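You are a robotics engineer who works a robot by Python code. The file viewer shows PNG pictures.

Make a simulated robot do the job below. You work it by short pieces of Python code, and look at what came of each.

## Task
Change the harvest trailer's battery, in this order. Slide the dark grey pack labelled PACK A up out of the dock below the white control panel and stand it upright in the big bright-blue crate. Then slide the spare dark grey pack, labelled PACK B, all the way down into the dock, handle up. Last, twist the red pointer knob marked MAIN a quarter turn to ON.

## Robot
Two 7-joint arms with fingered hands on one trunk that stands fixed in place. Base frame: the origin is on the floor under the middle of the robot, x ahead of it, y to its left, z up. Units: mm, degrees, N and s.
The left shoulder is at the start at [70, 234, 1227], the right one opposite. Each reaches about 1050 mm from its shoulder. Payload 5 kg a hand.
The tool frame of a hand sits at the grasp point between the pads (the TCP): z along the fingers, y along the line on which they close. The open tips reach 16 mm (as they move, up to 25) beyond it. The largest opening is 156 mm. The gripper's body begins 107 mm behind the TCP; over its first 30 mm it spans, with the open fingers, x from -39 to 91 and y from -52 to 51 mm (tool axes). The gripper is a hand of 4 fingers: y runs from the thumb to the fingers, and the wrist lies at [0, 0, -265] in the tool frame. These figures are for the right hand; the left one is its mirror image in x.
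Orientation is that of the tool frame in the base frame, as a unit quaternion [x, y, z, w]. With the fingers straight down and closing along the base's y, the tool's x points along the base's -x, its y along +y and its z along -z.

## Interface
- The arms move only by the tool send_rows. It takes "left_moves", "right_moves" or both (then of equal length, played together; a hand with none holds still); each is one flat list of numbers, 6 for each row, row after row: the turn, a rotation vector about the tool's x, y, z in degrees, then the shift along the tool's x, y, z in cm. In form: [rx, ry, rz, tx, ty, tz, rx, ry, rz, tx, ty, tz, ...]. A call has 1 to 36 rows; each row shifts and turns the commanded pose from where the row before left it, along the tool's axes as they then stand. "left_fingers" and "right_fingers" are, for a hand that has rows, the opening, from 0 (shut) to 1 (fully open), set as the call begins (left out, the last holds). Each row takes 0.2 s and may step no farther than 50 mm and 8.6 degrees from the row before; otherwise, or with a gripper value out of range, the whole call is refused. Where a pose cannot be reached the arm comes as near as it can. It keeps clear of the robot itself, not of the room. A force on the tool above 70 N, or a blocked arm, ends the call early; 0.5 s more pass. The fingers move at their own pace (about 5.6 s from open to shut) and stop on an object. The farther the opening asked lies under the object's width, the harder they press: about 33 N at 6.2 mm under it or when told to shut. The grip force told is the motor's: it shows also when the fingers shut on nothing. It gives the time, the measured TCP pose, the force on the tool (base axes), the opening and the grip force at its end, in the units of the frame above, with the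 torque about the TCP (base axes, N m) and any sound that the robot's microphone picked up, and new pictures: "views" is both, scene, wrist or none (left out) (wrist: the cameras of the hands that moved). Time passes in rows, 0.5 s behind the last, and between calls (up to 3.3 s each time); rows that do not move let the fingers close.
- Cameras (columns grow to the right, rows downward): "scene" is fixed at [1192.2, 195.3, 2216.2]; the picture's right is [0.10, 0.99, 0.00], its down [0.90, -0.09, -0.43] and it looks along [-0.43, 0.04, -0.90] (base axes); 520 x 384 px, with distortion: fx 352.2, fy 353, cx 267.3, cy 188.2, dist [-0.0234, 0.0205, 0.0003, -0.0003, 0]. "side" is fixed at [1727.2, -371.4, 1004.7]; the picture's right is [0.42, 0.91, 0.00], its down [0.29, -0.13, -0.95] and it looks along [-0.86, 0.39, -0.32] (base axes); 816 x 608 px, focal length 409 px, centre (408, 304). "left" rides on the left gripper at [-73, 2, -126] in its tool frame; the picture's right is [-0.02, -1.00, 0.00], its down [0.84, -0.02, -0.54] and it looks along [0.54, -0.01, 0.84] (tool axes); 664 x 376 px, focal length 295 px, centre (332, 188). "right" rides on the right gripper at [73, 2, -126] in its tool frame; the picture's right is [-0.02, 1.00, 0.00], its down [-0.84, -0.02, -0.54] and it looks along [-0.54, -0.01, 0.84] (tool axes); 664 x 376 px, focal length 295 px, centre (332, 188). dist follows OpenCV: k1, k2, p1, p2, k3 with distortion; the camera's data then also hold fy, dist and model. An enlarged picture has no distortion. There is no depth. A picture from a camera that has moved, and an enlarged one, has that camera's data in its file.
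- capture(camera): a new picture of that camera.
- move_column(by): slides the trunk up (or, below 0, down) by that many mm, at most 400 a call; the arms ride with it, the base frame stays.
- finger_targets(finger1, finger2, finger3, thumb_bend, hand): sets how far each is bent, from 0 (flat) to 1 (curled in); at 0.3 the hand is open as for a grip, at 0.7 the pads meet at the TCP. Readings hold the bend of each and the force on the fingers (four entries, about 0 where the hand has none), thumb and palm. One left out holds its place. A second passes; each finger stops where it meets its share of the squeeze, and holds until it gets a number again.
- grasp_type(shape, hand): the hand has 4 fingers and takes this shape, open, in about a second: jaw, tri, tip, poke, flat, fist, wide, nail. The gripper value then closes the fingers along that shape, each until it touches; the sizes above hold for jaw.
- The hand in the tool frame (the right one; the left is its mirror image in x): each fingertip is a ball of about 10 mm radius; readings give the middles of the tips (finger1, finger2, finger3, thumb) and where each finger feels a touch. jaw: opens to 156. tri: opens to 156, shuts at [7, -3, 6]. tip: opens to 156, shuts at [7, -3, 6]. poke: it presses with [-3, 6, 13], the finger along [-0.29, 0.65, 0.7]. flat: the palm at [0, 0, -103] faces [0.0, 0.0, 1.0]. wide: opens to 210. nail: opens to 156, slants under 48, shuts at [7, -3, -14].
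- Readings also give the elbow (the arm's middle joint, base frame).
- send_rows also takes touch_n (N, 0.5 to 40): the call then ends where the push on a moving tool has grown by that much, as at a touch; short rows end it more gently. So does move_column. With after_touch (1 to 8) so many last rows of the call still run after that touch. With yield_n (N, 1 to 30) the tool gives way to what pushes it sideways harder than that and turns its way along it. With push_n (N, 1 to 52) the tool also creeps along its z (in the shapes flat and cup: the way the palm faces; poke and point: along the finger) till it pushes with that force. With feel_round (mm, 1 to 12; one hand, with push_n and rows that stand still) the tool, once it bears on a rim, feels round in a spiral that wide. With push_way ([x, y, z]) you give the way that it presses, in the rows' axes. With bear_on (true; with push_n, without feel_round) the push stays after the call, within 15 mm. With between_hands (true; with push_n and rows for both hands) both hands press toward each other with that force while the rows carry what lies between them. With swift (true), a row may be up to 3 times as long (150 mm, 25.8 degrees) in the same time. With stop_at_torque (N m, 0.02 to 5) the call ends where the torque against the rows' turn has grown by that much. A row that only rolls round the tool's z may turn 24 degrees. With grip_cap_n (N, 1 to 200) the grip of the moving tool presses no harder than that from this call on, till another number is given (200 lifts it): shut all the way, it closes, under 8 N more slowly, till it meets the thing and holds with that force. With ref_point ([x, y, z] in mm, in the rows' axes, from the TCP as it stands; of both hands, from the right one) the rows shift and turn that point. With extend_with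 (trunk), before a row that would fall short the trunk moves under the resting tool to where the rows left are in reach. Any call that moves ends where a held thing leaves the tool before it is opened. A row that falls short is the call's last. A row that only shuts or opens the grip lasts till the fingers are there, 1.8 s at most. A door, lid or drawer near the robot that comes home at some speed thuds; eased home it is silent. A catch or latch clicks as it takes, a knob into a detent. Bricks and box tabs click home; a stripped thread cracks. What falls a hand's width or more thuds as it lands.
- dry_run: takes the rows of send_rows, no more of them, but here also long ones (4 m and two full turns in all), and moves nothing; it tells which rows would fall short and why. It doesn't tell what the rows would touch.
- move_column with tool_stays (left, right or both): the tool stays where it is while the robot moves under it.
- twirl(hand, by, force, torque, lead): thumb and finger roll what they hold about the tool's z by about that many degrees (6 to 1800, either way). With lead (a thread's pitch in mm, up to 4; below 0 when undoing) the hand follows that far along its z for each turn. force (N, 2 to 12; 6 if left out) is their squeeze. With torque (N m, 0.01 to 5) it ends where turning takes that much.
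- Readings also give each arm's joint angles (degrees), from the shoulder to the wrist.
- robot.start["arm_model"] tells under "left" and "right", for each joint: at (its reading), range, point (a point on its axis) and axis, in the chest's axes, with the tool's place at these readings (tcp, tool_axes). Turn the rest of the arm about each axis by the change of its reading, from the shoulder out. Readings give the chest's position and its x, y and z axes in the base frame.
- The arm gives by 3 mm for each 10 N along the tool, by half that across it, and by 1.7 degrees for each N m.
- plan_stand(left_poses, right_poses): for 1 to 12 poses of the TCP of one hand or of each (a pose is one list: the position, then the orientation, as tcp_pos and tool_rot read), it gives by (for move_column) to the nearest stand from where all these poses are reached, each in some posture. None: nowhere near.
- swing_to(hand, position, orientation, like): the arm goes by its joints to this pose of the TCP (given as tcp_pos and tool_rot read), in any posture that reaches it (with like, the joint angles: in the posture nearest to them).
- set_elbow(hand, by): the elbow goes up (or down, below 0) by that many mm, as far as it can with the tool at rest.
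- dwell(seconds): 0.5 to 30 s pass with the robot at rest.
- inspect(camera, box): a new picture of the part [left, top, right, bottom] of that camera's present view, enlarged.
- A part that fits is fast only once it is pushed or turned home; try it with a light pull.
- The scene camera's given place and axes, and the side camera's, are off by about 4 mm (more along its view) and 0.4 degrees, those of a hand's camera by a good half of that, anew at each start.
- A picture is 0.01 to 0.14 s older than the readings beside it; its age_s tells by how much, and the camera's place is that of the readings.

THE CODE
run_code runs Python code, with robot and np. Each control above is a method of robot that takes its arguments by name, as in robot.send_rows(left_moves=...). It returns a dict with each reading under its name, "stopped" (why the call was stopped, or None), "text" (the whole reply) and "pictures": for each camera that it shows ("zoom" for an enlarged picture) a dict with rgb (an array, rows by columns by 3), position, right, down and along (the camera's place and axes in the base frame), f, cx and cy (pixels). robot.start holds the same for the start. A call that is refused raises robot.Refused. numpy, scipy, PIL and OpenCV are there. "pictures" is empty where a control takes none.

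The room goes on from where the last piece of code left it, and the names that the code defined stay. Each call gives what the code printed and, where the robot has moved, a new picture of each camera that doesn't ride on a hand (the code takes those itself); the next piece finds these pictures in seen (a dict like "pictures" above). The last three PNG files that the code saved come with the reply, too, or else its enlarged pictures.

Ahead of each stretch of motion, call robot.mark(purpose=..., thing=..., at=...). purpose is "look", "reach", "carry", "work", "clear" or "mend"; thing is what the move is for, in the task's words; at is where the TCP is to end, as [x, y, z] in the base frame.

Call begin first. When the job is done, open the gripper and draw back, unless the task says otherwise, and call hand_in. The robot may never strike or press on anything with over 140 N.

Request:
begin()

```text
The code runs in /workdir/runs/start0.
t: 0.0
left_tcp_pos: [448.2, 586.7, 1191.2]
left_tool_rot: [0.0, 1.0, 0.0, 0.0]
left_contact_force: [-0.1, -0.5, 0.0]
left_ft_torque: [0.0, -0.01, -0.08]
left_grip_width: 156.0
left_grip_force: 0.1
left_shape: jaw
left_bend: [0.3, 0.3, 0.3, 0.3]
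left_finger forces: [0.1, 0.0, 0.0, 0.1, 0.0, 0.1]
left_fingertips: [[-21.7, 88.0, 6.1], [21.7, 88.3, 6.5], [22.4, -88.1, 5.3], [-22.7, -88.9, 5.9]]
left_joint angles: [27.6, 114.5, -18.6, 88.3, -68.3, 101.1, -99.3]
left_elbow: [31.6, 560.7, 1363.5]
right_tcp_pos: [533.0, 41.6, 1261.3]
right_tool_rot: [0.0, 1.0, 0.0, 0.0]
right_contact_force: [-1.1, 0.0, -0.3]
right_ft_torque: [-0.02, 0.02, 0.0]
right_grip_width: 156.1
right_grip_force: 0.0
right_shape: jaw
right_bend: [0.3, 0.3, 0.3, 0.3]
right_finger forces: [0.1, 0.0, 0.0, 0.0, 0.1, 0.1]
right_fingertips: [[23.1, 86.8, 5.8], [-22.0, 87.0, 6.8], [-22.1, -87.0, 6.0], [21.8, -87.0, 6.0]]
right_joint angles: [106.5, 19.6, -67.5, 95.7, 110.1, -115.2, -6.2]
right_elbow: [392.0, -323.5, 1335.9]
trunk travel left (down, up): [-613.0, 327.0]
chest position: [0.2, 0.1, 1227.4]
chest axes: [[1.0, 0.0, -0.0001], [0.0, 1.0, -0.0002], [0.0001, 0.0002, 1.0]]
at 0 s; pictures: scene, side
```

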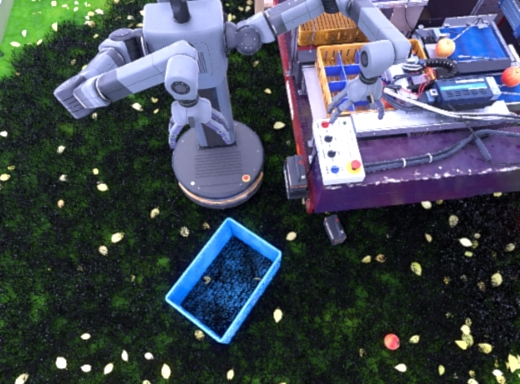

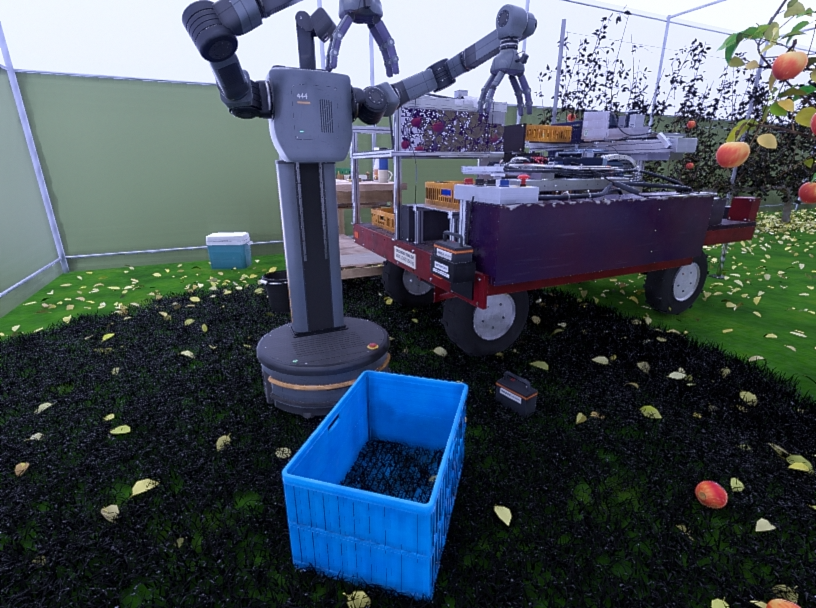

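```python
from PIL import Image
import json
print(robot.start.keys())
print(robot.start['arm_model'])
def save(p,name):
    Image.fromarray(np.asarray(p['rgb']).astype(np.uint8)).save(name)
Z={}
def zoom(cam,box,name):
    r=robot.inspect(camera=cam,box=box)
    p=r['pictures']['zoom']; Z[name]=p; save(p,name+'.png'); print(name,{k:v for k,v in p.items() if k!='rgb'},p['rgb'].shape); return p
zoom('side',[410,160,560,310],'s_dock')
zoom('side',[480,355,560,435],'s_B')
zoom('scene',[275,110,375,210],'c_dock')
```

```text
dict_keys(['stopped', 'text', 't', 'left_tcp_pos', 'left_tool_rot', 'left_contact_force', 'left_ft_torque', 'left_grip_width', 'left_grip_force', 'left_shape', 'left_bend', 'left_finger forces', 'left_fingertips', 'left_joint angles', 'left_elbow', 'right_tcp_pos', 'right_tool_rot', 'right_contact_force', 'right_ft_torque', 'right_grip_width', 'right_grip_force', 'right_shape', 'right_bend', 'right_finger forces', 'right_fingertips', 'right_joint angles', 'right_elbow', 'trunk travel left (down, up)', 'chest position', 'chest axes', 'pictures', 'arm_model'])
{'left': {'at': [27.59, 114.54, -18.61, 88.33, -68.33, 101.08, -99.31], 'range': [[-66.0, 170.0], [-23.0, 147.0], [-147.0, 147.0], [2.0, 144.0], [-164.0, 164.0], [-115.0, 115.0], [-172.0, 172.0]], 'point': [[69.8, 156.7, 0.1], [69.8, 233.3, 0.1], [49.6, 329.2, 39.0], [34.2, 557.3, 135.5], [157.9, 608.5, 173.4], [447.2, 587.2, 228.7], [447.2, 587.2, 173.7]], 'axis': [[0.0, -1.0, -0.0002], [0.8862, -0.0001, 0.4632], [0.1924, -0.9096, -0.3682], [0.1166, 0.3938, -0.9118], [-0.9684, -0.1588, -0.1924], [-0.162, 0.9868, 0.0005], [-0.0003, -0.0005, 1.0]], 'slides': [False, False, False, False, False, False, False], 'tcp': [447.3, 587.3, -35.9], 'tool_axes': [[-1.0, -0.0001, -0.0003], [-0.0001, 1.0, 0.0005],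 [0.0003, 0.0005, -1.0]]}, 'right': {'at': [106.46, 19.56, -67.53, 95.72, 110.09, -115.17, -6.22], 'range': [[-66.0, 170.0], [-23.0, 147.0], [-147.0, 147.0], [2.0, 144.0], [-164.0, 164.0], [-115.0, 115.0], [-172.0, 172.0]], 'point': [[69.8, -157.3, 0.1], [69.8, -233.9, 0.0], [165.1, -269.2, 28.2], [393.6, -323.0, 108.8], [436.9, -209.4, 176.5], [532.3, 41.8, 298.8], [532.3, 41.9, 243.8]], 'axis': [[0.0, -1.0, -0.0002], [0.2834, 0.0002, -0.959], [0.9036, -0.3349, 0.267], [-0.3846, -0.3603, 0.8499], [0.0974, 0.8997, 0.4255], [0.9942, -0.1077, 0.0001], [0.0002, 0.0002, -1.0]], 'slides': [False, False, False, False, False, False, False], 'tcp': [532.4, 41.9, 34.2], 'tool_axes': [[-1.0, -0.0006, -0.0002], [-0.0006, 1.0, 0.0002], [0.0002, 0.0002, -1.0]]}}
s_dock {'position': array([1727.2, -371.4, 1004.7]), 'right': array([0.4153, 0.9097, 0.    ]), 'down': array([ 0.2901, -0.1324, -0.9478]), 'along': array([-0.8622,  0.3936, -0.3189]), 'f': 1657.0, 'cx': 95.9, 'cy': 583.7, 'age_s': 0.082} (608, 816, 3)
s_B {'position': array([1727.2, -371.4, 1004.7]), 'right': array([0.4153, 0.9097, 0.    ]), 'down': array([ 0.2901, -0.1324, -0.9478]), 'along': array([-0.8622,  0.3936, -0.3189]), 'f': 3106.8, 'cx': -443.2, 'cy': -387.6, 'age_s': 0.082} (608, 816, 3)
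c_dock {'position': array([1192.2,  195.3, 2216.2]), 'right': array([0.1017, 0.9948, 0.    ]), 'down': array([ 0.8962, -0.0916, -0.4341]), 'along': array([-0.4318,  0.0442, -0.9009]), 'f': 1355.2, 'cx': 37.2, 'cy': 301.1, 'age_s': 0.103} (385, 520, 3)
at 0 s; pictures: s_dock.png, s_B.png, c_dock.png
```

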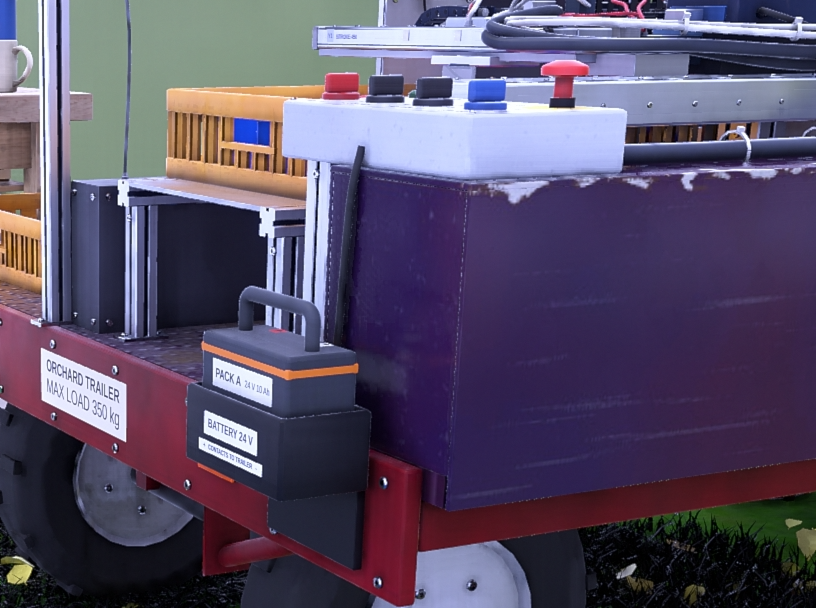

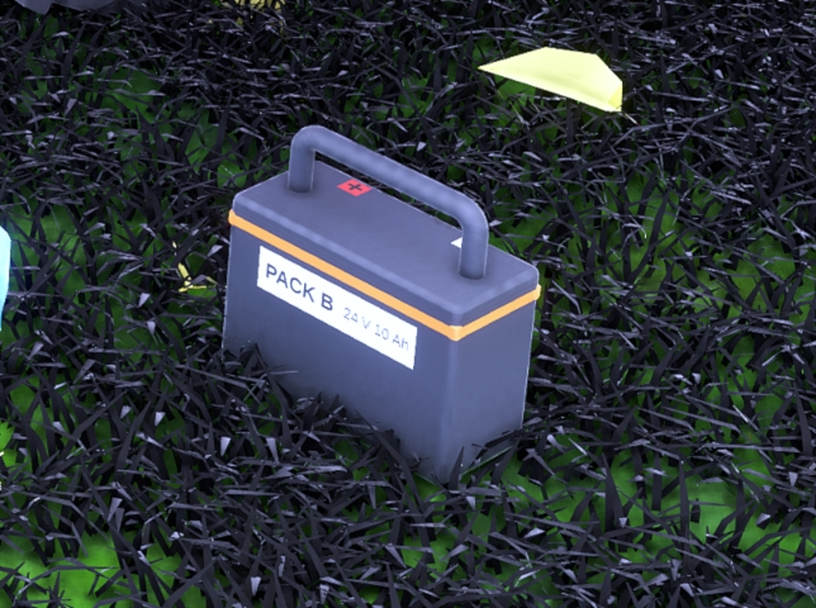

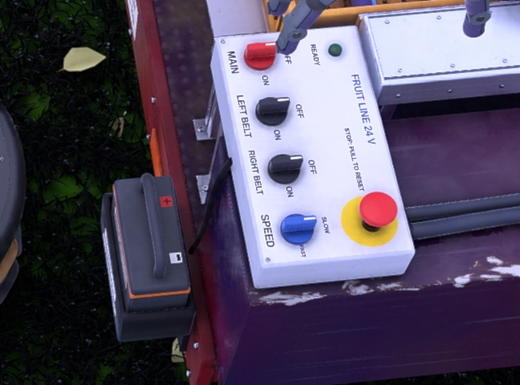

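```python
zoom('scene',[270,150,330,205],'c_A')
zoom('scene',[305,205,365,250],'c_B')
zoom('side',[425,222,485,292],'s_A')
```

```text
c_A {'position': array([1192.2,  195.3, 2216.2]), 'right': array([0.1017, 0.9948, 0.    ]), 'down': array([ 0.8962, -0.0916, -0.4341]), 'along': array([-0.4318,  0.0442, -0.9009]), 'f': 2469.0, 'cx': 30.4, 'cy': 267.3, 'age_s': 0.103} (385, 520, 3)
c_B {'position': array([1192.2,  195.3, 2216.2]), 'right': array([0.1017, 0.9948, 0.    ]), 'down': array([ 0.8962, -0.0916, -0.4341]), 'along': array([-0.4318,  0.0442, -0.9009]), 'f': 3009.5, 'cx': -319.6, 'cy': -143.0, 'age_s': 0.103} (385, 520, 3)
s_A {'position': array([1727.2, -371.4, 1004.7]), 'right': array([0.4153, 0.9097, 0.    ]), 'down': array([ 0.2901, -0.1324, -0.9478]), 'along': array([-0.8622,  0.3936, -0.3189]), 'f': 3550.6, 'cx': -0.2, 'cy': 712.2, 'age_s': 0.082} (608, 816, 3)
at 0 s; pictures: c_A.png, c_B.png, s_A.png
```

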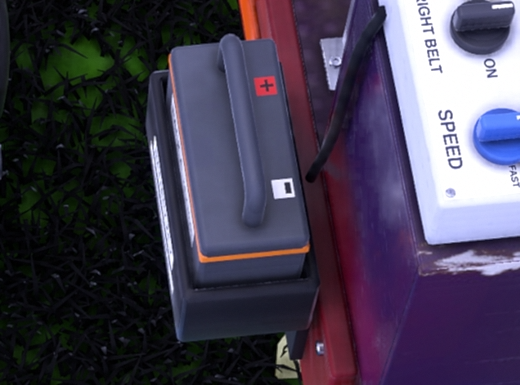

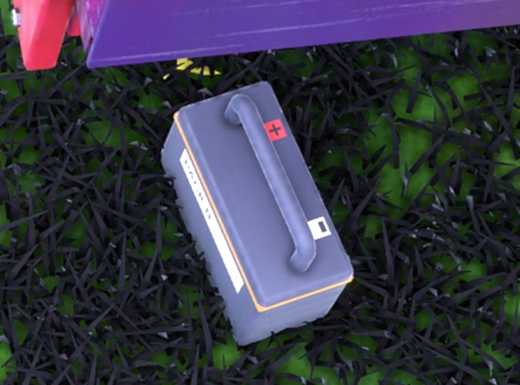

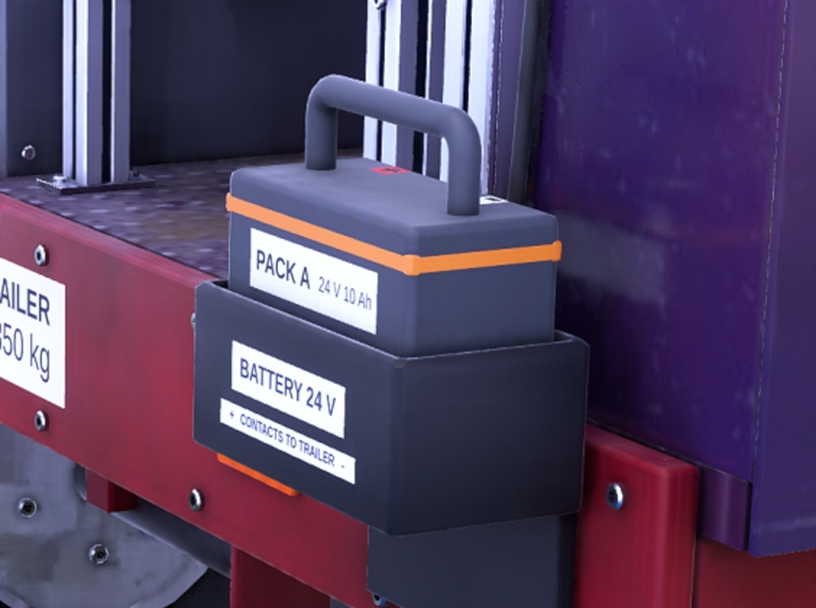

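```python
def cap(cam,name):
    r=robot.capture(camera=cam); p=r['pictures'][cam]; Z[name]=p; save(p,name+'.png'); print(name,{k:v for k,v in p.items() if k!='rgb'}); return p
cap('left','l0'); cap('right','r0')
zoom('scene',[305,110,355,150],'c_K')
```

```text
l0 {'position': array([ 520.8,  588.4, 1315.9]), 'right': array([ 2.360e-02, -9.997e-01, -1.000e-04]), 'down': array([-0.8391, -0.0199,  0.5436]), 'along': array([-0.5435, -0.0126, -0.8394]), 'f': 295.2, 'cx': 332.0, 'cy': 188.0, 'age_s': 0.028}
r0 {'position': array([ 460.4,   44.4, 1386.7]), 'right': array([ 2.280e-02,  9.997e-01, -5.000e-04]), 'down': array([ 0.8386, -0.0188,  0.5445]), 'along': array([ 0.5443, -0.0128, -0.8387]), 'f': 295.2, 'cx': 332.0, 'cy': 188.0, 'age_s': 0.017}
c_K {'position': array([1192.2,  195.3, 2216.2]), 'right': array([0.1017, 0.9948, 0.    ]), 'down': array([ 0.8962, -0.0916, -0.4341]), 'along': array([-0.4318,  0.0442, -0.9009]), 'f': 3386.5, 'cx': -344.0, 'cy': 751.8, 'age_s': 0.103} (385, 520, 3)
at 0 s; pictures: l0.png, r0.png, c_K.png
```

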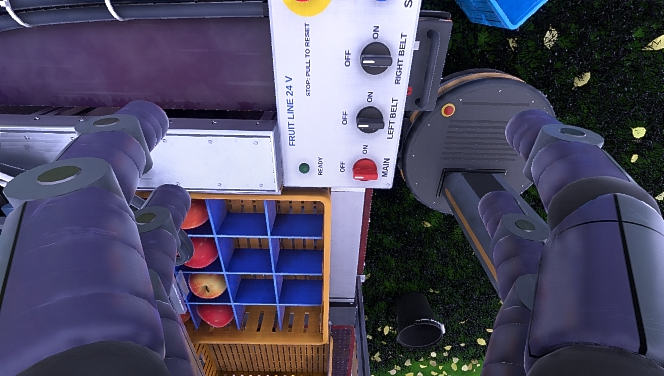

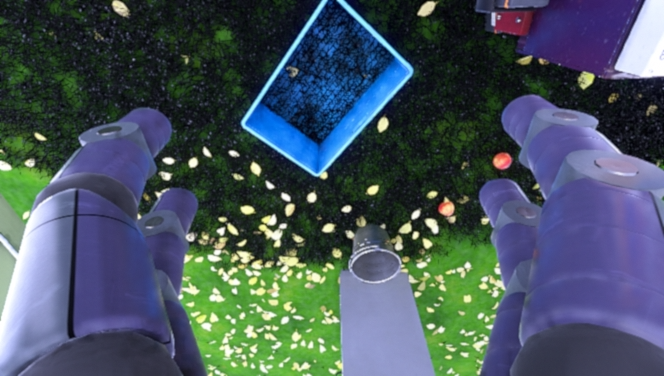

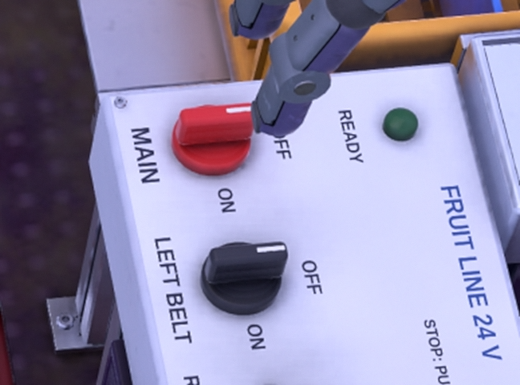

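```python
import cv2
def ray(p,uv):
    u,v=uv
    f=p['f']; fy=p.get('fy',f)
    if p.get('dist') is not None:
        K=np.array([[f,0,p['cx']],[0,fy,p['cy']],[0,0,1]])
        x,y=cv2.undistortPoints(np.array([[[u,v]]],float),K,np.array(p['dist'],float))[0,0]
    else:
        x=(u-p['cx'])/f; y=(v-p['cy'])/fy
    d=np.array(p['along'])+x*np.array(p['right'])+y*np.array(p['down'])
    return np.array(p['position'],float), d/np.linalg.norm(d)
def tri(*obs):
    A=np.zeros((3,3));b=np.zeros(3);R=[]
    for n,uv in obs:
        o,d=ray(Z[n],uv);M=np.eye(3)-np.outer(d,d);A+=M;b+=M@o;R.append((o,M))
    X=np.linalg.solve(A,b)
    return X.round(1),[round(float(np.linalg.norm(M@(X-o))),1) for o,M in R]
def onz(n,uv,z):
    o,d=ray(Z[n],uv); return (o+d*(z-o[2])/d[2]).round(1)
def proj(n,X):
    p=Z[n] if isinstance(n,str) else n
    d=np.array(X,float)-p['position']; z=d@p['along']
    return np.array([p['cx']+p['f']*(d@p['right'])/z, p['cy']+p.get('fy',p['f'])*(d@p['down'])/z])
Z['scene0']=robot.start['pictures']['scene'];Z['side0']=robot.start['pictures']['side']
print({k:v for k,v in Z['scene0'].items() if k!='rgb'})
print('A plus',tri(('c_A',(266,86)),('s_A',(389,170))))
print('A minus',tri(('c_A',(284,188)),('s_A',(487,200))))
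print('A band near-label',tri(('c_A',(201,259)),('s_A',(412,266))))
print('A band near-right',tri(('c_A',(308,249)),('s_A',(558,250))))
print('A band far-label',tri(('c_A',(170,58)),('s_A',(229,202))))
print('A leg near base',tri(('c_A',(252,217)),('s_A',(463,210))))
print('dock rim near-label',tri(('c_A',(183,293)),('s_A',(402,362))))
print('dock rim near-right',tri(('c_A',(318,281)),('s_A',(588,343))))
print('dock rim far-label',tri(('c_A',(151,73)),('s_A',(197,285))))
print('dock bottom near-label',tri(('c_A',(180,341)),('s_A',(392,535))))
print('B plus',tri(('c_B',(275,130)),('s_B',(354,187))))
print('B band near-label',tri(('c_B',(260,309)),('s_B',(455,333))))
print('B band near-right',tri(('c_B',(352,279)),('s_B',(539,291))))
print('B band far-label',tri(('c_B',(176,116)),('s_B',(231,216))))
print('B leg near base',tri(('c_B',(299,263)),('s_B',(472,273))))
print('B leg far base',tri(('c_B',(234,117)),('s_B',(300,186))))
print('knob top',tri(('c_K',(216,114)),('s_dock',(342,74))), tri(('c_K',(216,114)),('s_dock',(342,74)),('l0',(366,176))))
for n,a,b in [('crate1',(229,218),(365,371)),('crate2',(282,253),(467,385)),('crate3',(227,343),(435,510)),('crate4',(165,297),(283,473))]:
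    print(n,tri(('scene0',a),('side0',b)))
zoom('left',[330,130,410,200],'l_K')
zoom('left',[390,0,470,120],'l_A')
zoom('side',[455,165,535,205],'s_K')
```

```text
{'position': array([1192.2,  195.3, 2216.2]), 'right': array([0.1017, 0.9948, 0.    ]), 'down': array([ 0.8962, -0.0916, -0.4341]), 'along': array([-0.4318,  0.0442, -0.9009]), 'f': 352.2, 'cx': 267.3, 'cy': 188.2, 'fy': 353.0, 'dist': array([-0.0234,  0.0205,  0.0003, -0.0003,  0.    ]), 'model': 'radial', 'age_s': 0.103}
A plus (array([356.7, 445.5, 727.6]), [0.5, 0.5])
A minus (array([437.1, 446.5, 727.4]), [0.7, 0.7])
A band near-label (array([477.1, 385.6, 711.3]), [1.1, 1.1])
A band near-right (array([476.7, 458.1, 711.8]), [0.2, 0.2])
A band far-label (array([318.6, 384.5, 711.5]), [1.0, 1.0])
A leg near base (array([457.4, 421.7, 728.5]), [0.9, 0.9])
dock rim near-label (array([484.8, 376. , 673.6]), [2.7, 2.7])
dock rim near-right (array([484. , 469.2, 672.5]), [1.5, 1.5])
dock rim far-label (array([307.1, 374.6, 672.2]), [1.4, 1.4])
dock bottom near-label (array([486.7, 375.7, 599.3]), [0.4, 0.4])
B plus (array([453.9, 718. , 109.7]), [2.7, 2.7])
B band near-label (array([584.2, 685. ,  93.8]), [2.7, 2.7])
B band near-right (array([568.8, 756.5,  93.7]), [2.9, 2.9])
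B band far-label (array([429.8, 649.9,  94.2]), [2.7, 2.7])
B leg near base (array([557.6, 716.6, 109. ]), [3.2, 3.2])
B leg far base (array([440.8, 689.3, 110.3]), [2.7, 2.7])
knob top (array([298.1, 542.2, 960.9]), [0.8, 0.8]) (array([306.5, 537.9, 962.5]), [6.7, 1.5, 5.9])
crate1 (array([437.1,  46. , 290.9]), [2.2, 2.2])
crate2 (array([676.3, 331.3, 290.1]), [0.8, 0.8])
crate3 (array([1099.5,   -8.5,  271.7]), [9.0, 9.0])
crate4 (array([ 849.7, -312.4,  288.6]), [2.5, 2.5])
l_K {'position': array([ 520.8,  588.4, 1315.9]), 'right': array([ 2.360e-02, -9.997e-01, -1.000e-04]), 'down': array([-0.8391, -0.0199,  0.5436]), 'along': array([-0.5435, -0.0126, -0.8394]), 'f': 1585.5, 'cx': 127.9, 'cy': 311.5, 'age_s': 0.028} (376, 664, 3)
l_A {'position': array([ 520.8,  588.4, 1315.9]), 'right': array([ 2.360e-02, -9.997e-01, -1.000e-04]), 'down': array([-0.8391, -0.0199,  0.5436]), 'along': array([-0.5435, -0.0126, -0.8394]), 'f': 924.9, 'cx': 24.9, 'cy': 589.1, 'age_s': 0.028} (376, 664, 3)
s_K {'position': array([1727.2, -371.4, 1004.7]), 'right': array([0.4153, 0.9097, 0.    ]), 'down': array([ 0.2901, -0.1324, -0.9478]), 'along': array([-0.8622,  0.3936, -0.3189]), 'f': 4169.7, 'cx': -479.4, 'cy': 1517.8, 'age_s': 0.082} (608, 816, 3)
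at 0 s; pictures: l_K.png, l_A.png, s_K.png
```

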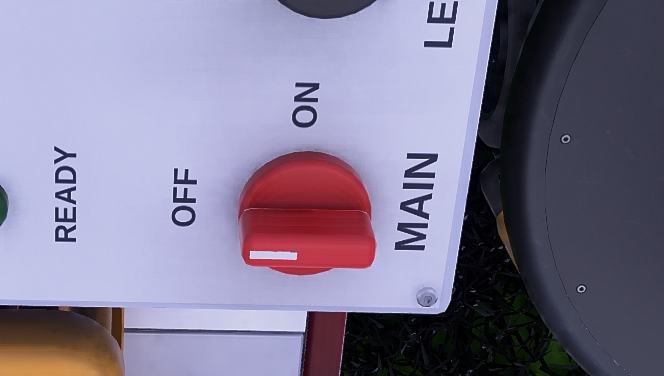

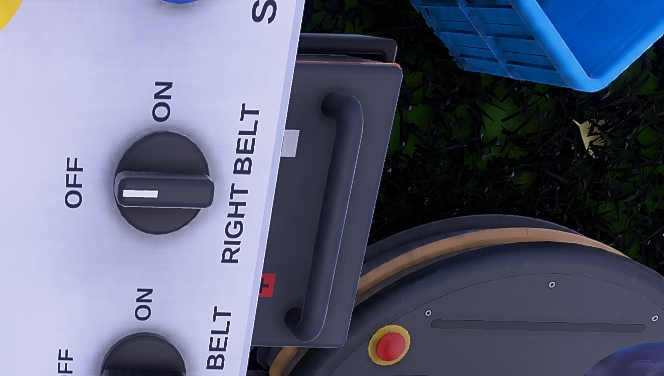

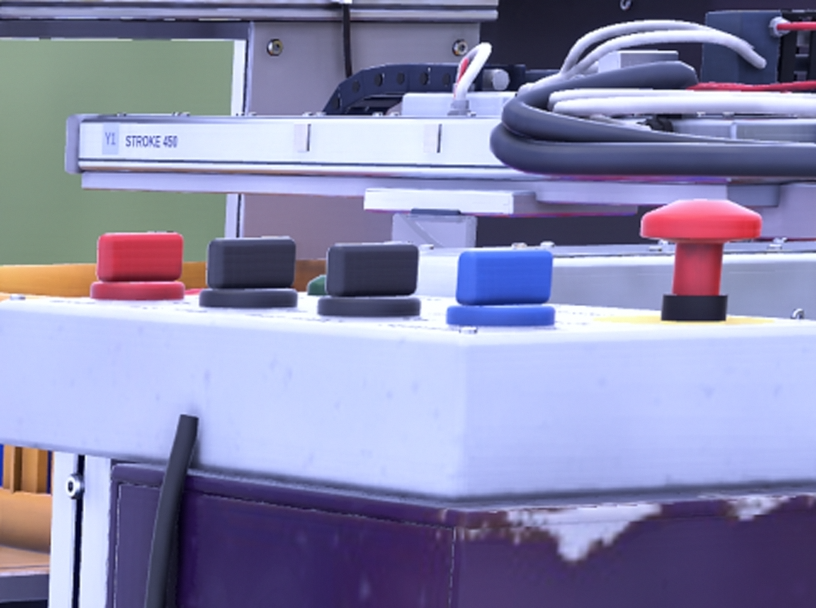

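```python
zoom('scene',[150,205,300,355],'c_C')
zoom('side',[265,355,485,605],'s_C')
zoom('right',[230,0,430,185],'r_C')
```

```text
c_C {'position': array([1192.2,  195.3, 2216.2]), 'right': array([0.1017, 0.9948, 0.    ]), 'down': array([ 0.8962, -0.0916, -0.4341]), 'along': array([-0.4318,  0.0442, -0.9009]), 'f': 901.2, 'cx': 368.6, 'cy': -42.9, 'age_s': 0.103} (385, 520, 3)
s_C {'position': array([1727.2, -371.4, 1004.7]), 'right': array([0.4153, 0.9097, 0.    ]), 'down': array([ 0.2901, -0.1324, -0.9478]), 'along': array([-0.8622,  0.3936, -0.3189]), 'f': 994.2, 'cx': 488.3, 'cy': -124.0, 'age_s': 0.082} (608, 816, 3)
r_C {'position': array([ 460.4,   44.4, 1386.7]), 'right': array([ 2.280e-02,  9.997e-01, -5.000e-04]), 'down': array([ 0.8386, -0.0188,  0.5445]), 'along': array([ 0.5443, -0.0128, -0.8387]), 'f': 599.9, 'cx': 336.1, 'cy': 382.1, 'age_s': 0.017} (376, 664, 3)
at 0 s; pictures: c_C.png, s_C.png, r_C.png
```

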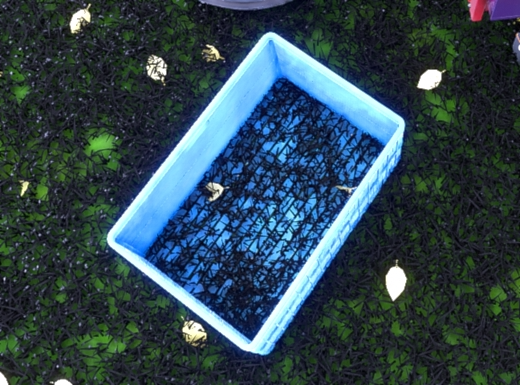

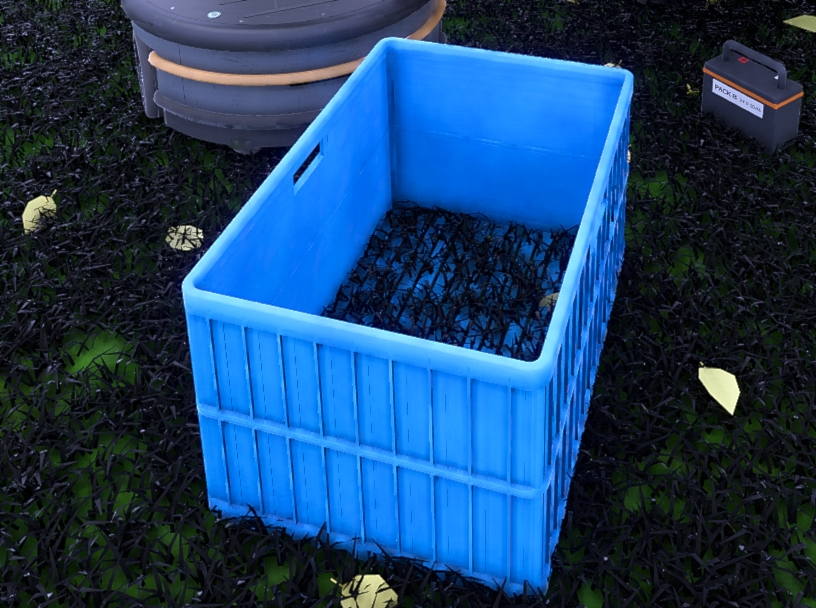

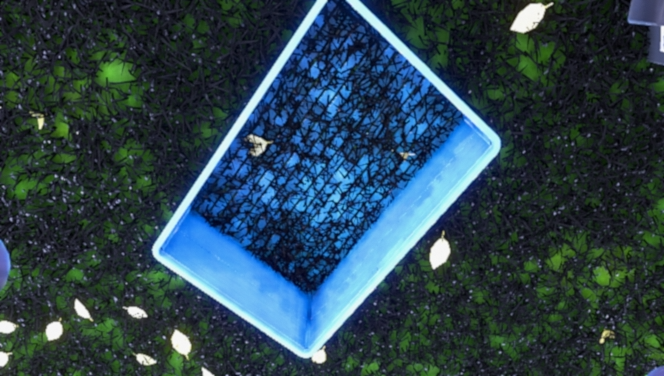

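```python
zoom('scene',[280,150,420,255],'c_T')
zoom('side',[420,170,740,420],'s_T')
zoom('right',[460,0,664,115],'r_T')
```

```text
c_T {'position': array([1192.2,  195.3, 2216.2]), 'right': array([0.1017, 0.9948, 0.    ]), 'down': array([ 0.8962, -0.0916, -0.4341]), 'along': array([-0.4318,  0.0442, -0.9009]), 'f': 1289.5, 'cx': -44.2, 'cy': 140.2, 'age_s': 0.103} (385, 520, 3)
s_T {'position': array([1727.2, -371.4, 1004.7]), 'right': array([0.4153, 0.9097, 0.    ]), 'down': array([ 0.2901, -0.1324, -0.9478]), 'along': array([-0.8622,  0.3936, -0.3189]), 'f': 994.2, 'cx': -10.3, 'cy': 325.9, 'age_s': 0.082} (608, 816, 3)
r_T {'position': array([ 460.4,   44.4, 1386.7]), 'right': array([ 2.280e-02,  9.997e-01, -5.000e-04]), 'down': array([ 0.8386, -0.0188,  0.5445]), 'along': array([ 0.5443, -0.0128, -0.8387]), 'f': 960.8, 'cx': -416.6, 'cy': 611.9, 'age_s': 0.017} (376, 664, 3)
at 0 s; pictures: c_T.png, s_T.png, r_T.png
```

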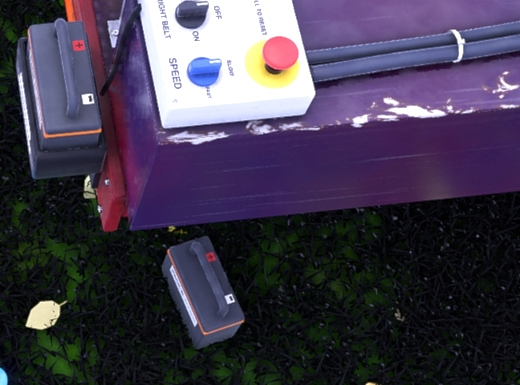

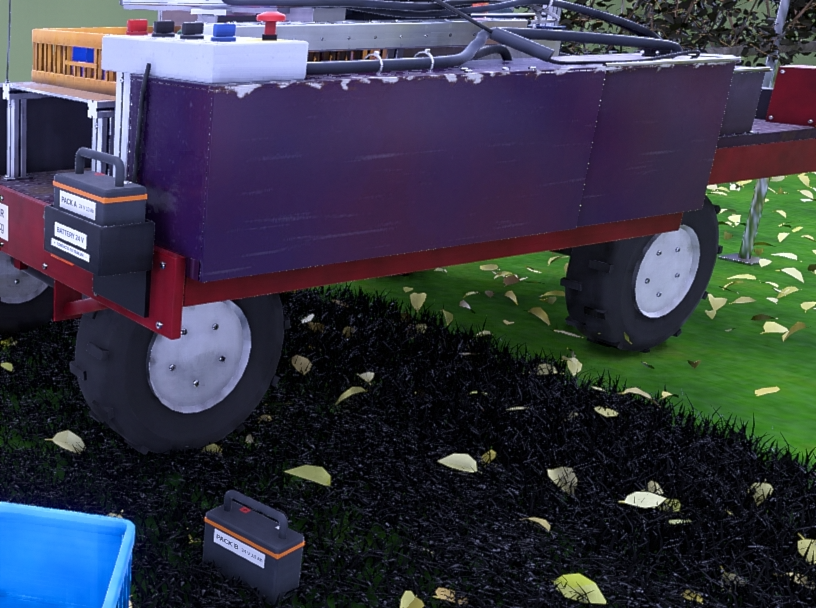

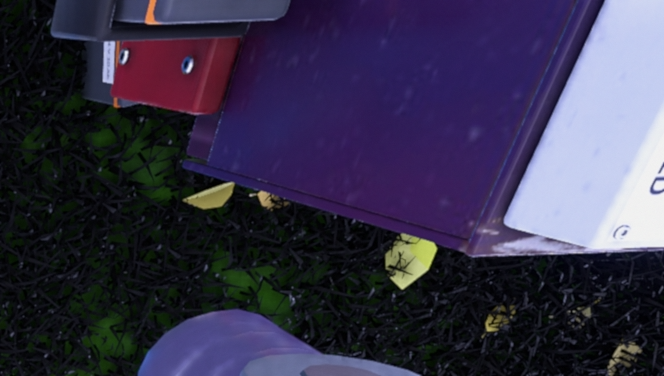

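```python
print('purple bottom',tri(('c_T',(129,229)),('s_T',(200,282)),('r_T',(181,165))))
print('purple top',tri(('c_T',(160,143)),('s_T',(211,91)),('r_T',(470,254))))
print('red bolt upper',tri(('c_A',(320,348)),('s_A',(616,495)),('r_T',(187,65))))
print('red bolt upper2',tri(('c_T',(106,181)),('s_T',(163,265)),('r_T',(187,65))))
print('red bolt lower',tri(('c_T',(99,208)),('s_T',(159,326)),('r_T',(123,57))))
print('red corner low',tri(('c_T',(104,232)),('s_T',(170,340)),('r_T',(112,96))))
print('red corner top',tri(('s_T',(178,257)),('r_T',(203,114))))
print('panel screw speed',tri(('c_A',(450,192)),('s_K',(469,330)),('r_T',(622,233))))
print('panel screw main',tri(('l_K',(427,296)),('c_K',(121,102)),('s_K',(16,297))))
print('panel bottom corner',tri(('c_A',(428,242)),('s_K',(462,497)),('r_T',(505,222))))
for n,a,b,c in [('crate1',(271,32),(388,38),None),('crate2',(405,123),(633,73),(501,145)),('crate3',(259,355),(545,378),(306,358)),('crate4',(106,240),(183,290),(152,253))]:
    o=[('c_C',a),('s_C',b)]+([('r_C',c)] if c else [])
    print(n,tri(*o))
print('crate floor corner',tri(('c_C',(281,77)),('s_C',(394,204))))
def onplane(n,uv,ax,val):
    o,d=ray(Z[n],uv); return (o+d*(val-o[ax])/d[ax]).round(1)
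print('purple bottom far',onz('s_T',(706,209),560), onz('c_T',(519,193),560))
print('wheel bottom',onz('s_T',(165,453),0), onz('s_T',(640,351),0))
print('base', onz('scene0',(218,209),150),onz('scene0',(264,165),220),onz('scene0',(172,165),220))
```

```text
purple bottom (array([578.5, 491. , 601.7]), [4.5, 1.5, 3.8])
purple top (array([580.2, 491.5, 877.1]), [3.5, 4.4, 3.9])
red bolt upper (array([512.2, 469.3, 613.1]), [4.6, 0.9, 4.2])
red bolt upper2 (array([511.8, 469.1, 613.6]), [5.5, 2.4, 4.6])
red bolt lower (array([511.4, 469.3, 516.6]), [5.9, 2.2, 4.7])
red corner low (array([540.6, 473.1, 502.3]), [3.8, 1.5, 3.2])
red corner top (array([543.9, 475.8, 632. ]), [0.5, 0.5])
panel screw speed (array([559.5, 504.6, 938.2]), [3.4, 0.7, 3.1])
panel screw main (array([278.5, 501.1, 939.6]), [5.7, 6.6, 1.8])
panel bottom corner (array([565.7, 499.5, 884.8]), [3.7, 2.2, 3.3])
crate1 (array([436.2,  50. , 291.9]), [0.9, 0.9])
crate2 (array([683.8, 326. , 297.2]), [5.6, 3.1, 4.4])
crate3 (array([1107. ,  -25.8,  288.2]), [14.2, 5.5, 9.6])
crate4 (array([ 863.5, -313. ,  298.6]), [4.4, 2.5, 3.3])
crate floor corner (array([447.9,  46.5,   2.4]), [0.6, 0.6])
purple bottom far [ 447.3 1910.6  560. ] [ 560.  1051.5  560. ]
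wheel bottom [ 10.6 854.8   0. ] [  18.  2516.1   -0. ]
base [315.3 -28.8 150. ] [ 67.1 288.9 220. ] [   6.  -306.7  220. ]
at 0 s; pictures: none, as the robot has not moved
```

```python
zoom('side',[345,215,545,365],'s_U')
zoom('side',[330,0,570,250],'s_R')
zoom('scene',[200,0,420,160],'c_R')
```

```text
s_U {'position': array([1727.2, -371.4, 1004.7]), 'right': array([0.4153, 0.9097, 0.    ]), 'down': array([ 0.2901, -0.1324, -0.9478]), 'along': array([-0.8622,  0.3936, -0.3189]), 'f': 1657.0, 'cx': 258.0, 'cy': 360.7, 'age_s': 0.082} (608, 816, 3)
s_R {'position': array([1727.2, -371.4, 1004.7]), 'right': array([0.4153, 0.9097, 0.    ]), 'down': array([ 0.2901, -0.1324, -0.9478]), 'along': array([-0.8622,  0.3936, -0.3189]), 'f': 994.2, 'cx': 305.9, 'cy': 739.3, 'age_s': 0.082} (608, 816, 3)
c_R {'position': array([1192.2,  195.3, 2216.2]), 'right': array([0.1017, 0.9948, 0.    ]), 'down': array([ 0.8962, -0.0916, -0.4341]), 'along': array([-0.4318,  0.0442, -0.9009]), 'f': 827.0, 'cx': 158.8, 'cy': 447.7, 'age_s': 0.103} (385, 520, 3)
at 0 s; pictures: s_U.png, s_R.png, c_R.png
```

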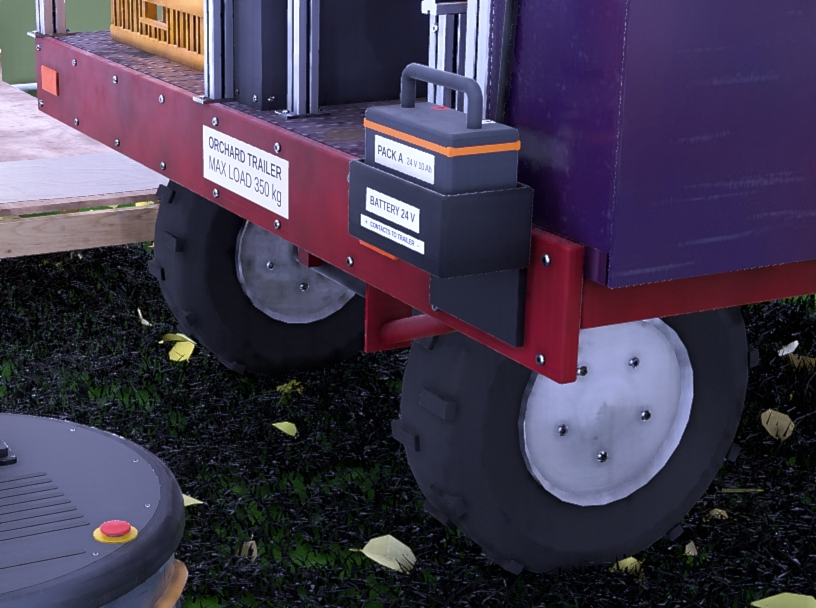

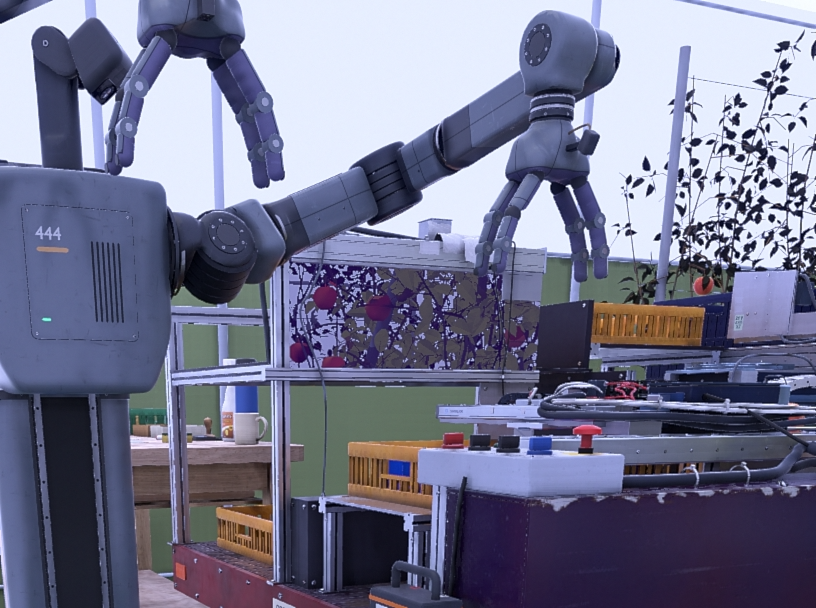

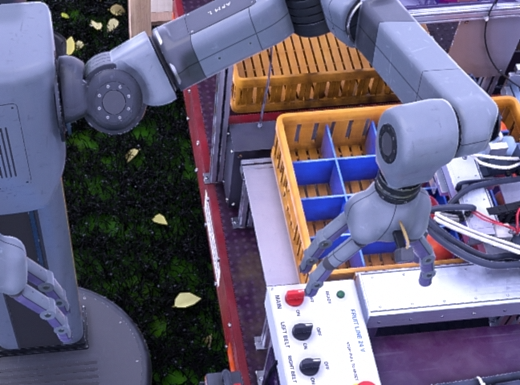

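```python
zoom('side',[450,0,570,125],'s_H')
zoom('side',[240,300,410,425],'s_base')
zoom('scene',[40,0,280,215],'c_rob')
```

```text
s_H {'position': array([1727.2, -371.4, 1004.7]), 'right': array([0.4153, 0.9097, 0.    ]), 'down': array([ 0.2901, -0.1324, -0.9478]), 'along': array([-0.8622,  0.3936, -0.3189]), 'f': 1988.4, 'cx': -88.1, 'cy': 1478.7, 'age_s': 0.082} (608, 816, 3)
s_base {'position': array([1727.2, -371.4, 1004.7]), 'right': array([0.4153, 0.9097, 0.    ]), 'down': array([ 0.2901, -0.1324, -0.9478]), 'along': array([-0.8622,  0.3936, -0.3189]), 'f': 1962.2, 'cx': 806.4, 'cy': 23.2, 'age_s': 0.082} (608, 816, 3)
c_rob {'position': array([1192.2,  195.3, 2216.2]), 'right': array([0.1017, 0.9948, 0.    ]), 'down': array([ 0.8962, -0.0916, -0.4341]), 'along': array([-0.4318,  0.0442, -0.9009]), 'f': 628.5, 'cx': 452.5, 'cy': 337.2, 'age_s': 0.103} (385, 520, 3)
at 0 s; pictures: s_H.png, s_base.png, c_rob.png
```

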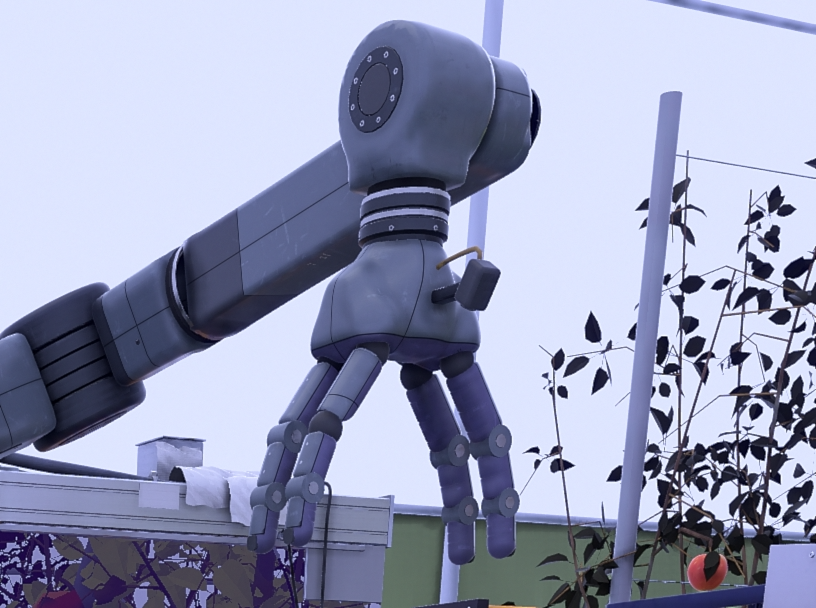

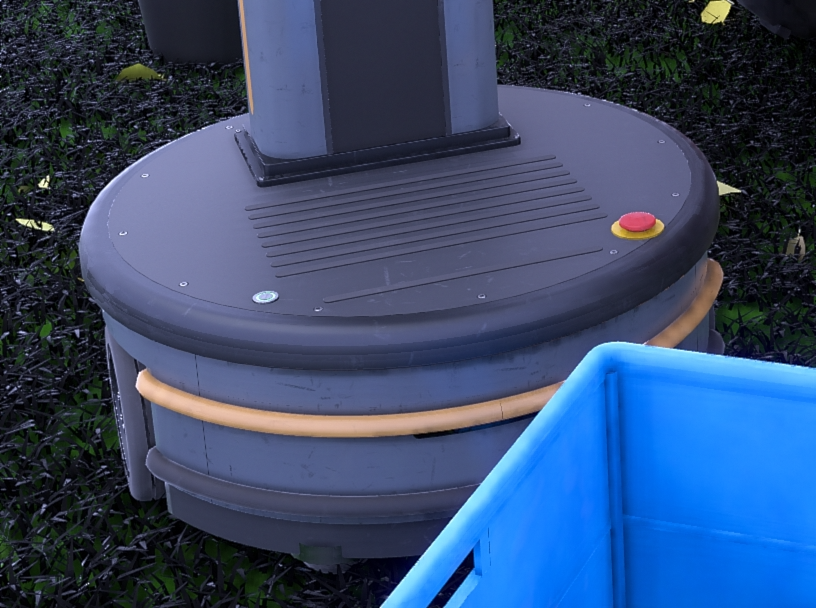

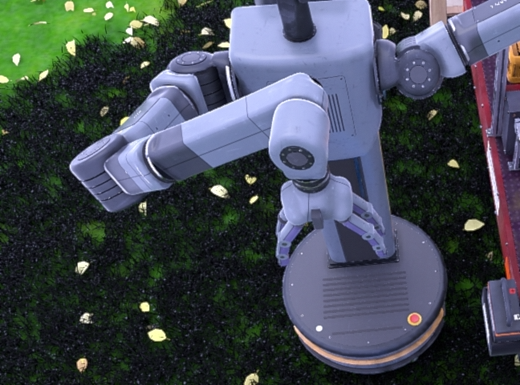

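```python
from scipy.spatial.transform import Rotation as Rot, Slerp
from scipy.optimize import least_squares
Z0={k:dict(v) for k,v in Z.items()}
def camof(n):
    return {'c':'scene','s':'side','l':'left','r':'right'}[n[0]] if not n.startswith('scene') else 'scene'
CAL={c:np.zeros(6) for c in ['scene','side','left','right']}
def corr(n,cal=None):
    cal=cal or CAL
    p=dict(Z0[n]); c=cal[camof(n)]
    M=np.array([p['right'],p['down'],p['along']]).T
    M2=M@Rot.from_rotvec(np.radians(c[:3])).as_matrix()
    p['position']=np.array(p['position'])+M@c[3:]
    p['right'],p['down'],p['along']=M2.T
    return p
OBS={
'Aplus':[('c_A',(266,86)),('s_A',(389,170)),('l_A',(263,285))],
'Aband_nl':[('c_A',(201,259)),('s_A',(412,266)),('l_A',(401,66)),('r_T',(150,23))],
'Aband_nr':[('c_A',(308,249)),('s_A',(558,250))],
'Aband_fl':[('c_A',(170,58)),('s_A',(229,202))],
'dock_nl':[('c_A',(183,293)),('s_A',(402,362)),('l_A',(397,40))],
'dock_nr':[('c_A',(318,281)),('s_A',(588,343))],
'dock_fl':[('c_A',(151,73)),('s_A',(197,285))],
'dock_bot':[('c_A',(180,341)),('s_A',(392,535)),('r_T',(52,37))],
'Bplus':[('c_B',(275,130)),('s_B',(354,187))],
'Bband_nl':[('c_B',(260,309)),('s_B',(455,333)),('r_T',(117,106))],
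'Bband_nr':[('c_B',(352,279)),('s_B',(539,291))],
'Bband_fl':[('c_B',(176,116)),('s_B',(231,216))],
'boltU':[('c_A',(320,348)),('s_A',(616,495)),('r_T',(187,65))],
'boltL':[('c_T',(99,208)),('s_U',(541,359)),('r_T',(123,57))],
'screwS':[('c_A',(450,192)),('s_K',(469,330)),('r_T',(622,233))],
'screwM':[('l_K',(427,296)),('c_K',(121,102)),('s_K',(16,297))],
'mainmark':[('l_K',(273,255)),('c_K',(238,110))],
'maintop':[('l_K',(309,256)),('c_K',(217,112)),('s_K',(140,234))],
'estopbase':[('l_A',(391,346)),('s_base',(637,218)),('c_rob',(414,318))],
'ledbase':[('s_base',(264,296)),('c_rob',(319,328))],
'purple_bot':[('c_T',(129,229)),('s_U',(608,288)),('r_T',(181,165))],
'crate2':[('c_C',(403,124)),('s_C',(630,72)),('r_C',(498,145))],
'crate3':[('c_C',(255,351)),('s_C',(543,371)),('r_C',(306,355))],
'crate4':[('c_C',(109,240)),('s_C',(187,287)),('r_C',(155,253))],
}
Lp=np.array(robot.start['left_tcp_pos']); ft=np.array(robot.start['left_fingertips'])*[-1,1,-1]+Lp
KNOWN=[('s_H',(501,546),ft[0]),('s_H',(461,551),ft[1]),('s_H',(261,543),ft[2]),('s_H',(297,536),ft[3])]
for n,uv,X in KNOWN: print(uv,proj(n,X).round(1))
def BA():
    names=list(OBS); cams=list(CAL)
    X0=np.concatenate([np.concatenate([CAL[c] for c in cams])]+[tri(*OBS[n])[0] for n in names])
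    used={n for o in OBS.values() for n,_ in o}|{k[0] for k in KNOWN}
    def res(x):
        cal={c:x[6*i:6*i+6] for i,c in enumerate(cams)}
        P={n:corr(n,cal) for n in used}
        r=[]
        for c in cams:
            s=np.array([.4,.4,.4,3,3,6]) if c in('scene','side') else np.array([.25,.25,.25,2,2,3])
            r+=list(cal[c]/s)
        for i,nm in enumerate(names):
            X=x[24+3*i:27+3*i]
            for n,uv in OBS[nm]:
                p=P[n]; z=(X-p['position'])@p['along']
                sig=2.0
                r+=list((proj(p,X)-uv)/sig)
        for n,uv,X in KNOWN: r+=list((proj(P[n],X)-uv)/3)
        return np.array(r)
    s=least_squares(res,X0,loss='soft_l1',f_scale=2)
    for i,c in enumerate(cams): CAL[c]=s.x[6*i:6*i+6]; print(c,CAL[c].round(2))
    for n in Z0: Z[n]=corr(n)
    for nm in names: print(nm,tri(*OBS[nm]))
BA()
for n,uv,X in KNOWN: print(uv,proj(n,X).round(1))
```

```text
(501, 546) [505.7 546.6]
(461, 551) [466.6 553.9]
(261, 543) [266.6 539.5]
(297, 536) [302.9 532.7]
scene [-0.29 -0.07  0.3  -0.14  0.7   0.61]
side [ 0.05  0.    0.26  0.27 -0.86  0.26]
left [-0.16 -0.12 -0.16 -1.61 -0.24  1.15]
right [-0.17 -0.05  0.11 -0.38  1.09 -0.17]
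Aplus (array([369.2, 440.7, 731.1]), [0.6, 0.4, 0.2])
Aband_nl (array([488.7, 380.4, 715.8]), [0.2, 1.0, 1.5, 0.7])
Aband_nr (array([488.5, 452.8, 715.3]), [0.7, 0.7])
Aband_fl (array([331.7, 380.1, 715.6]), [0.0, 0.0])
dock_nl (array([497.9, 370.9, 678.2]), [2.7, 1.3, 1.4])
dock_nr (array([496. , 463.5, 676.3]), [0.5, 0.5])
dock_fl (array([320.4, 370. , 676.8]), [0.4, 0.4])
dock_bot (array([499.7, 370.2, 604.9]), [0.4, 1.0, 0.8])
Bplus (array([469.8, 706.4, 120.2]), [0.2, 0.2])
Bband_nl (array([598.3, 673.8, 104. ]), [0.6, 0.2, 0.5])
Bband_nr (array([583.7, 744.1, 104.1]), [0.1, 0.1])
Bband_fl (array([446. , 638.9, 105.3]), [0.1, 0.1])
boltU (array([519.3, 466.2, 614.9]), [0.9, 0.5, 1.0])
boltL (array([519.1, 465.6, 520.7]), [0.9, 1.1, 0.8])
screwS (array([565.6, 502.8, 938.2]), [0.4, 0.3, 0.4])
screwM (array([282.9, 501.6, 939.3]), [0.2, 0.6, 0.6])
mainmark (array([309. , 548.4, 961.7]), [0.1, 0.1])
maintop (array([309.5, 538.9, 962.5]), [0.3, 0.3, 0.1])
estopbase (array([185.5, 163.7, 274.4]), [2.4, 1.2, 2.5])
ledbase (array([ 186.4, -168.3,  268.4]), [0.3, 0.3])
purple_bot (array([585.3, 487.6, 603.1]), [0.0, 0.3, 0.2])
crate2 (array([691.4, 316.8, 303.5]), [0.8, 1.1, 1.3])
crate3 (array([1104.7,  -31.7,  296. ]), [6.8, 3.2, 4.0])
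crate4 (array([ 868.2, -309.5,  305.6]), [0.8, 0.3, 1.1])
(501, 546) [500.8 546.9]
(461, 551) [461.8 554.3]
(261, 543) [261.8 540.9]
(297, 536) [298. 534.]
at 0 s; pictures: none, as the robot has not moved
```

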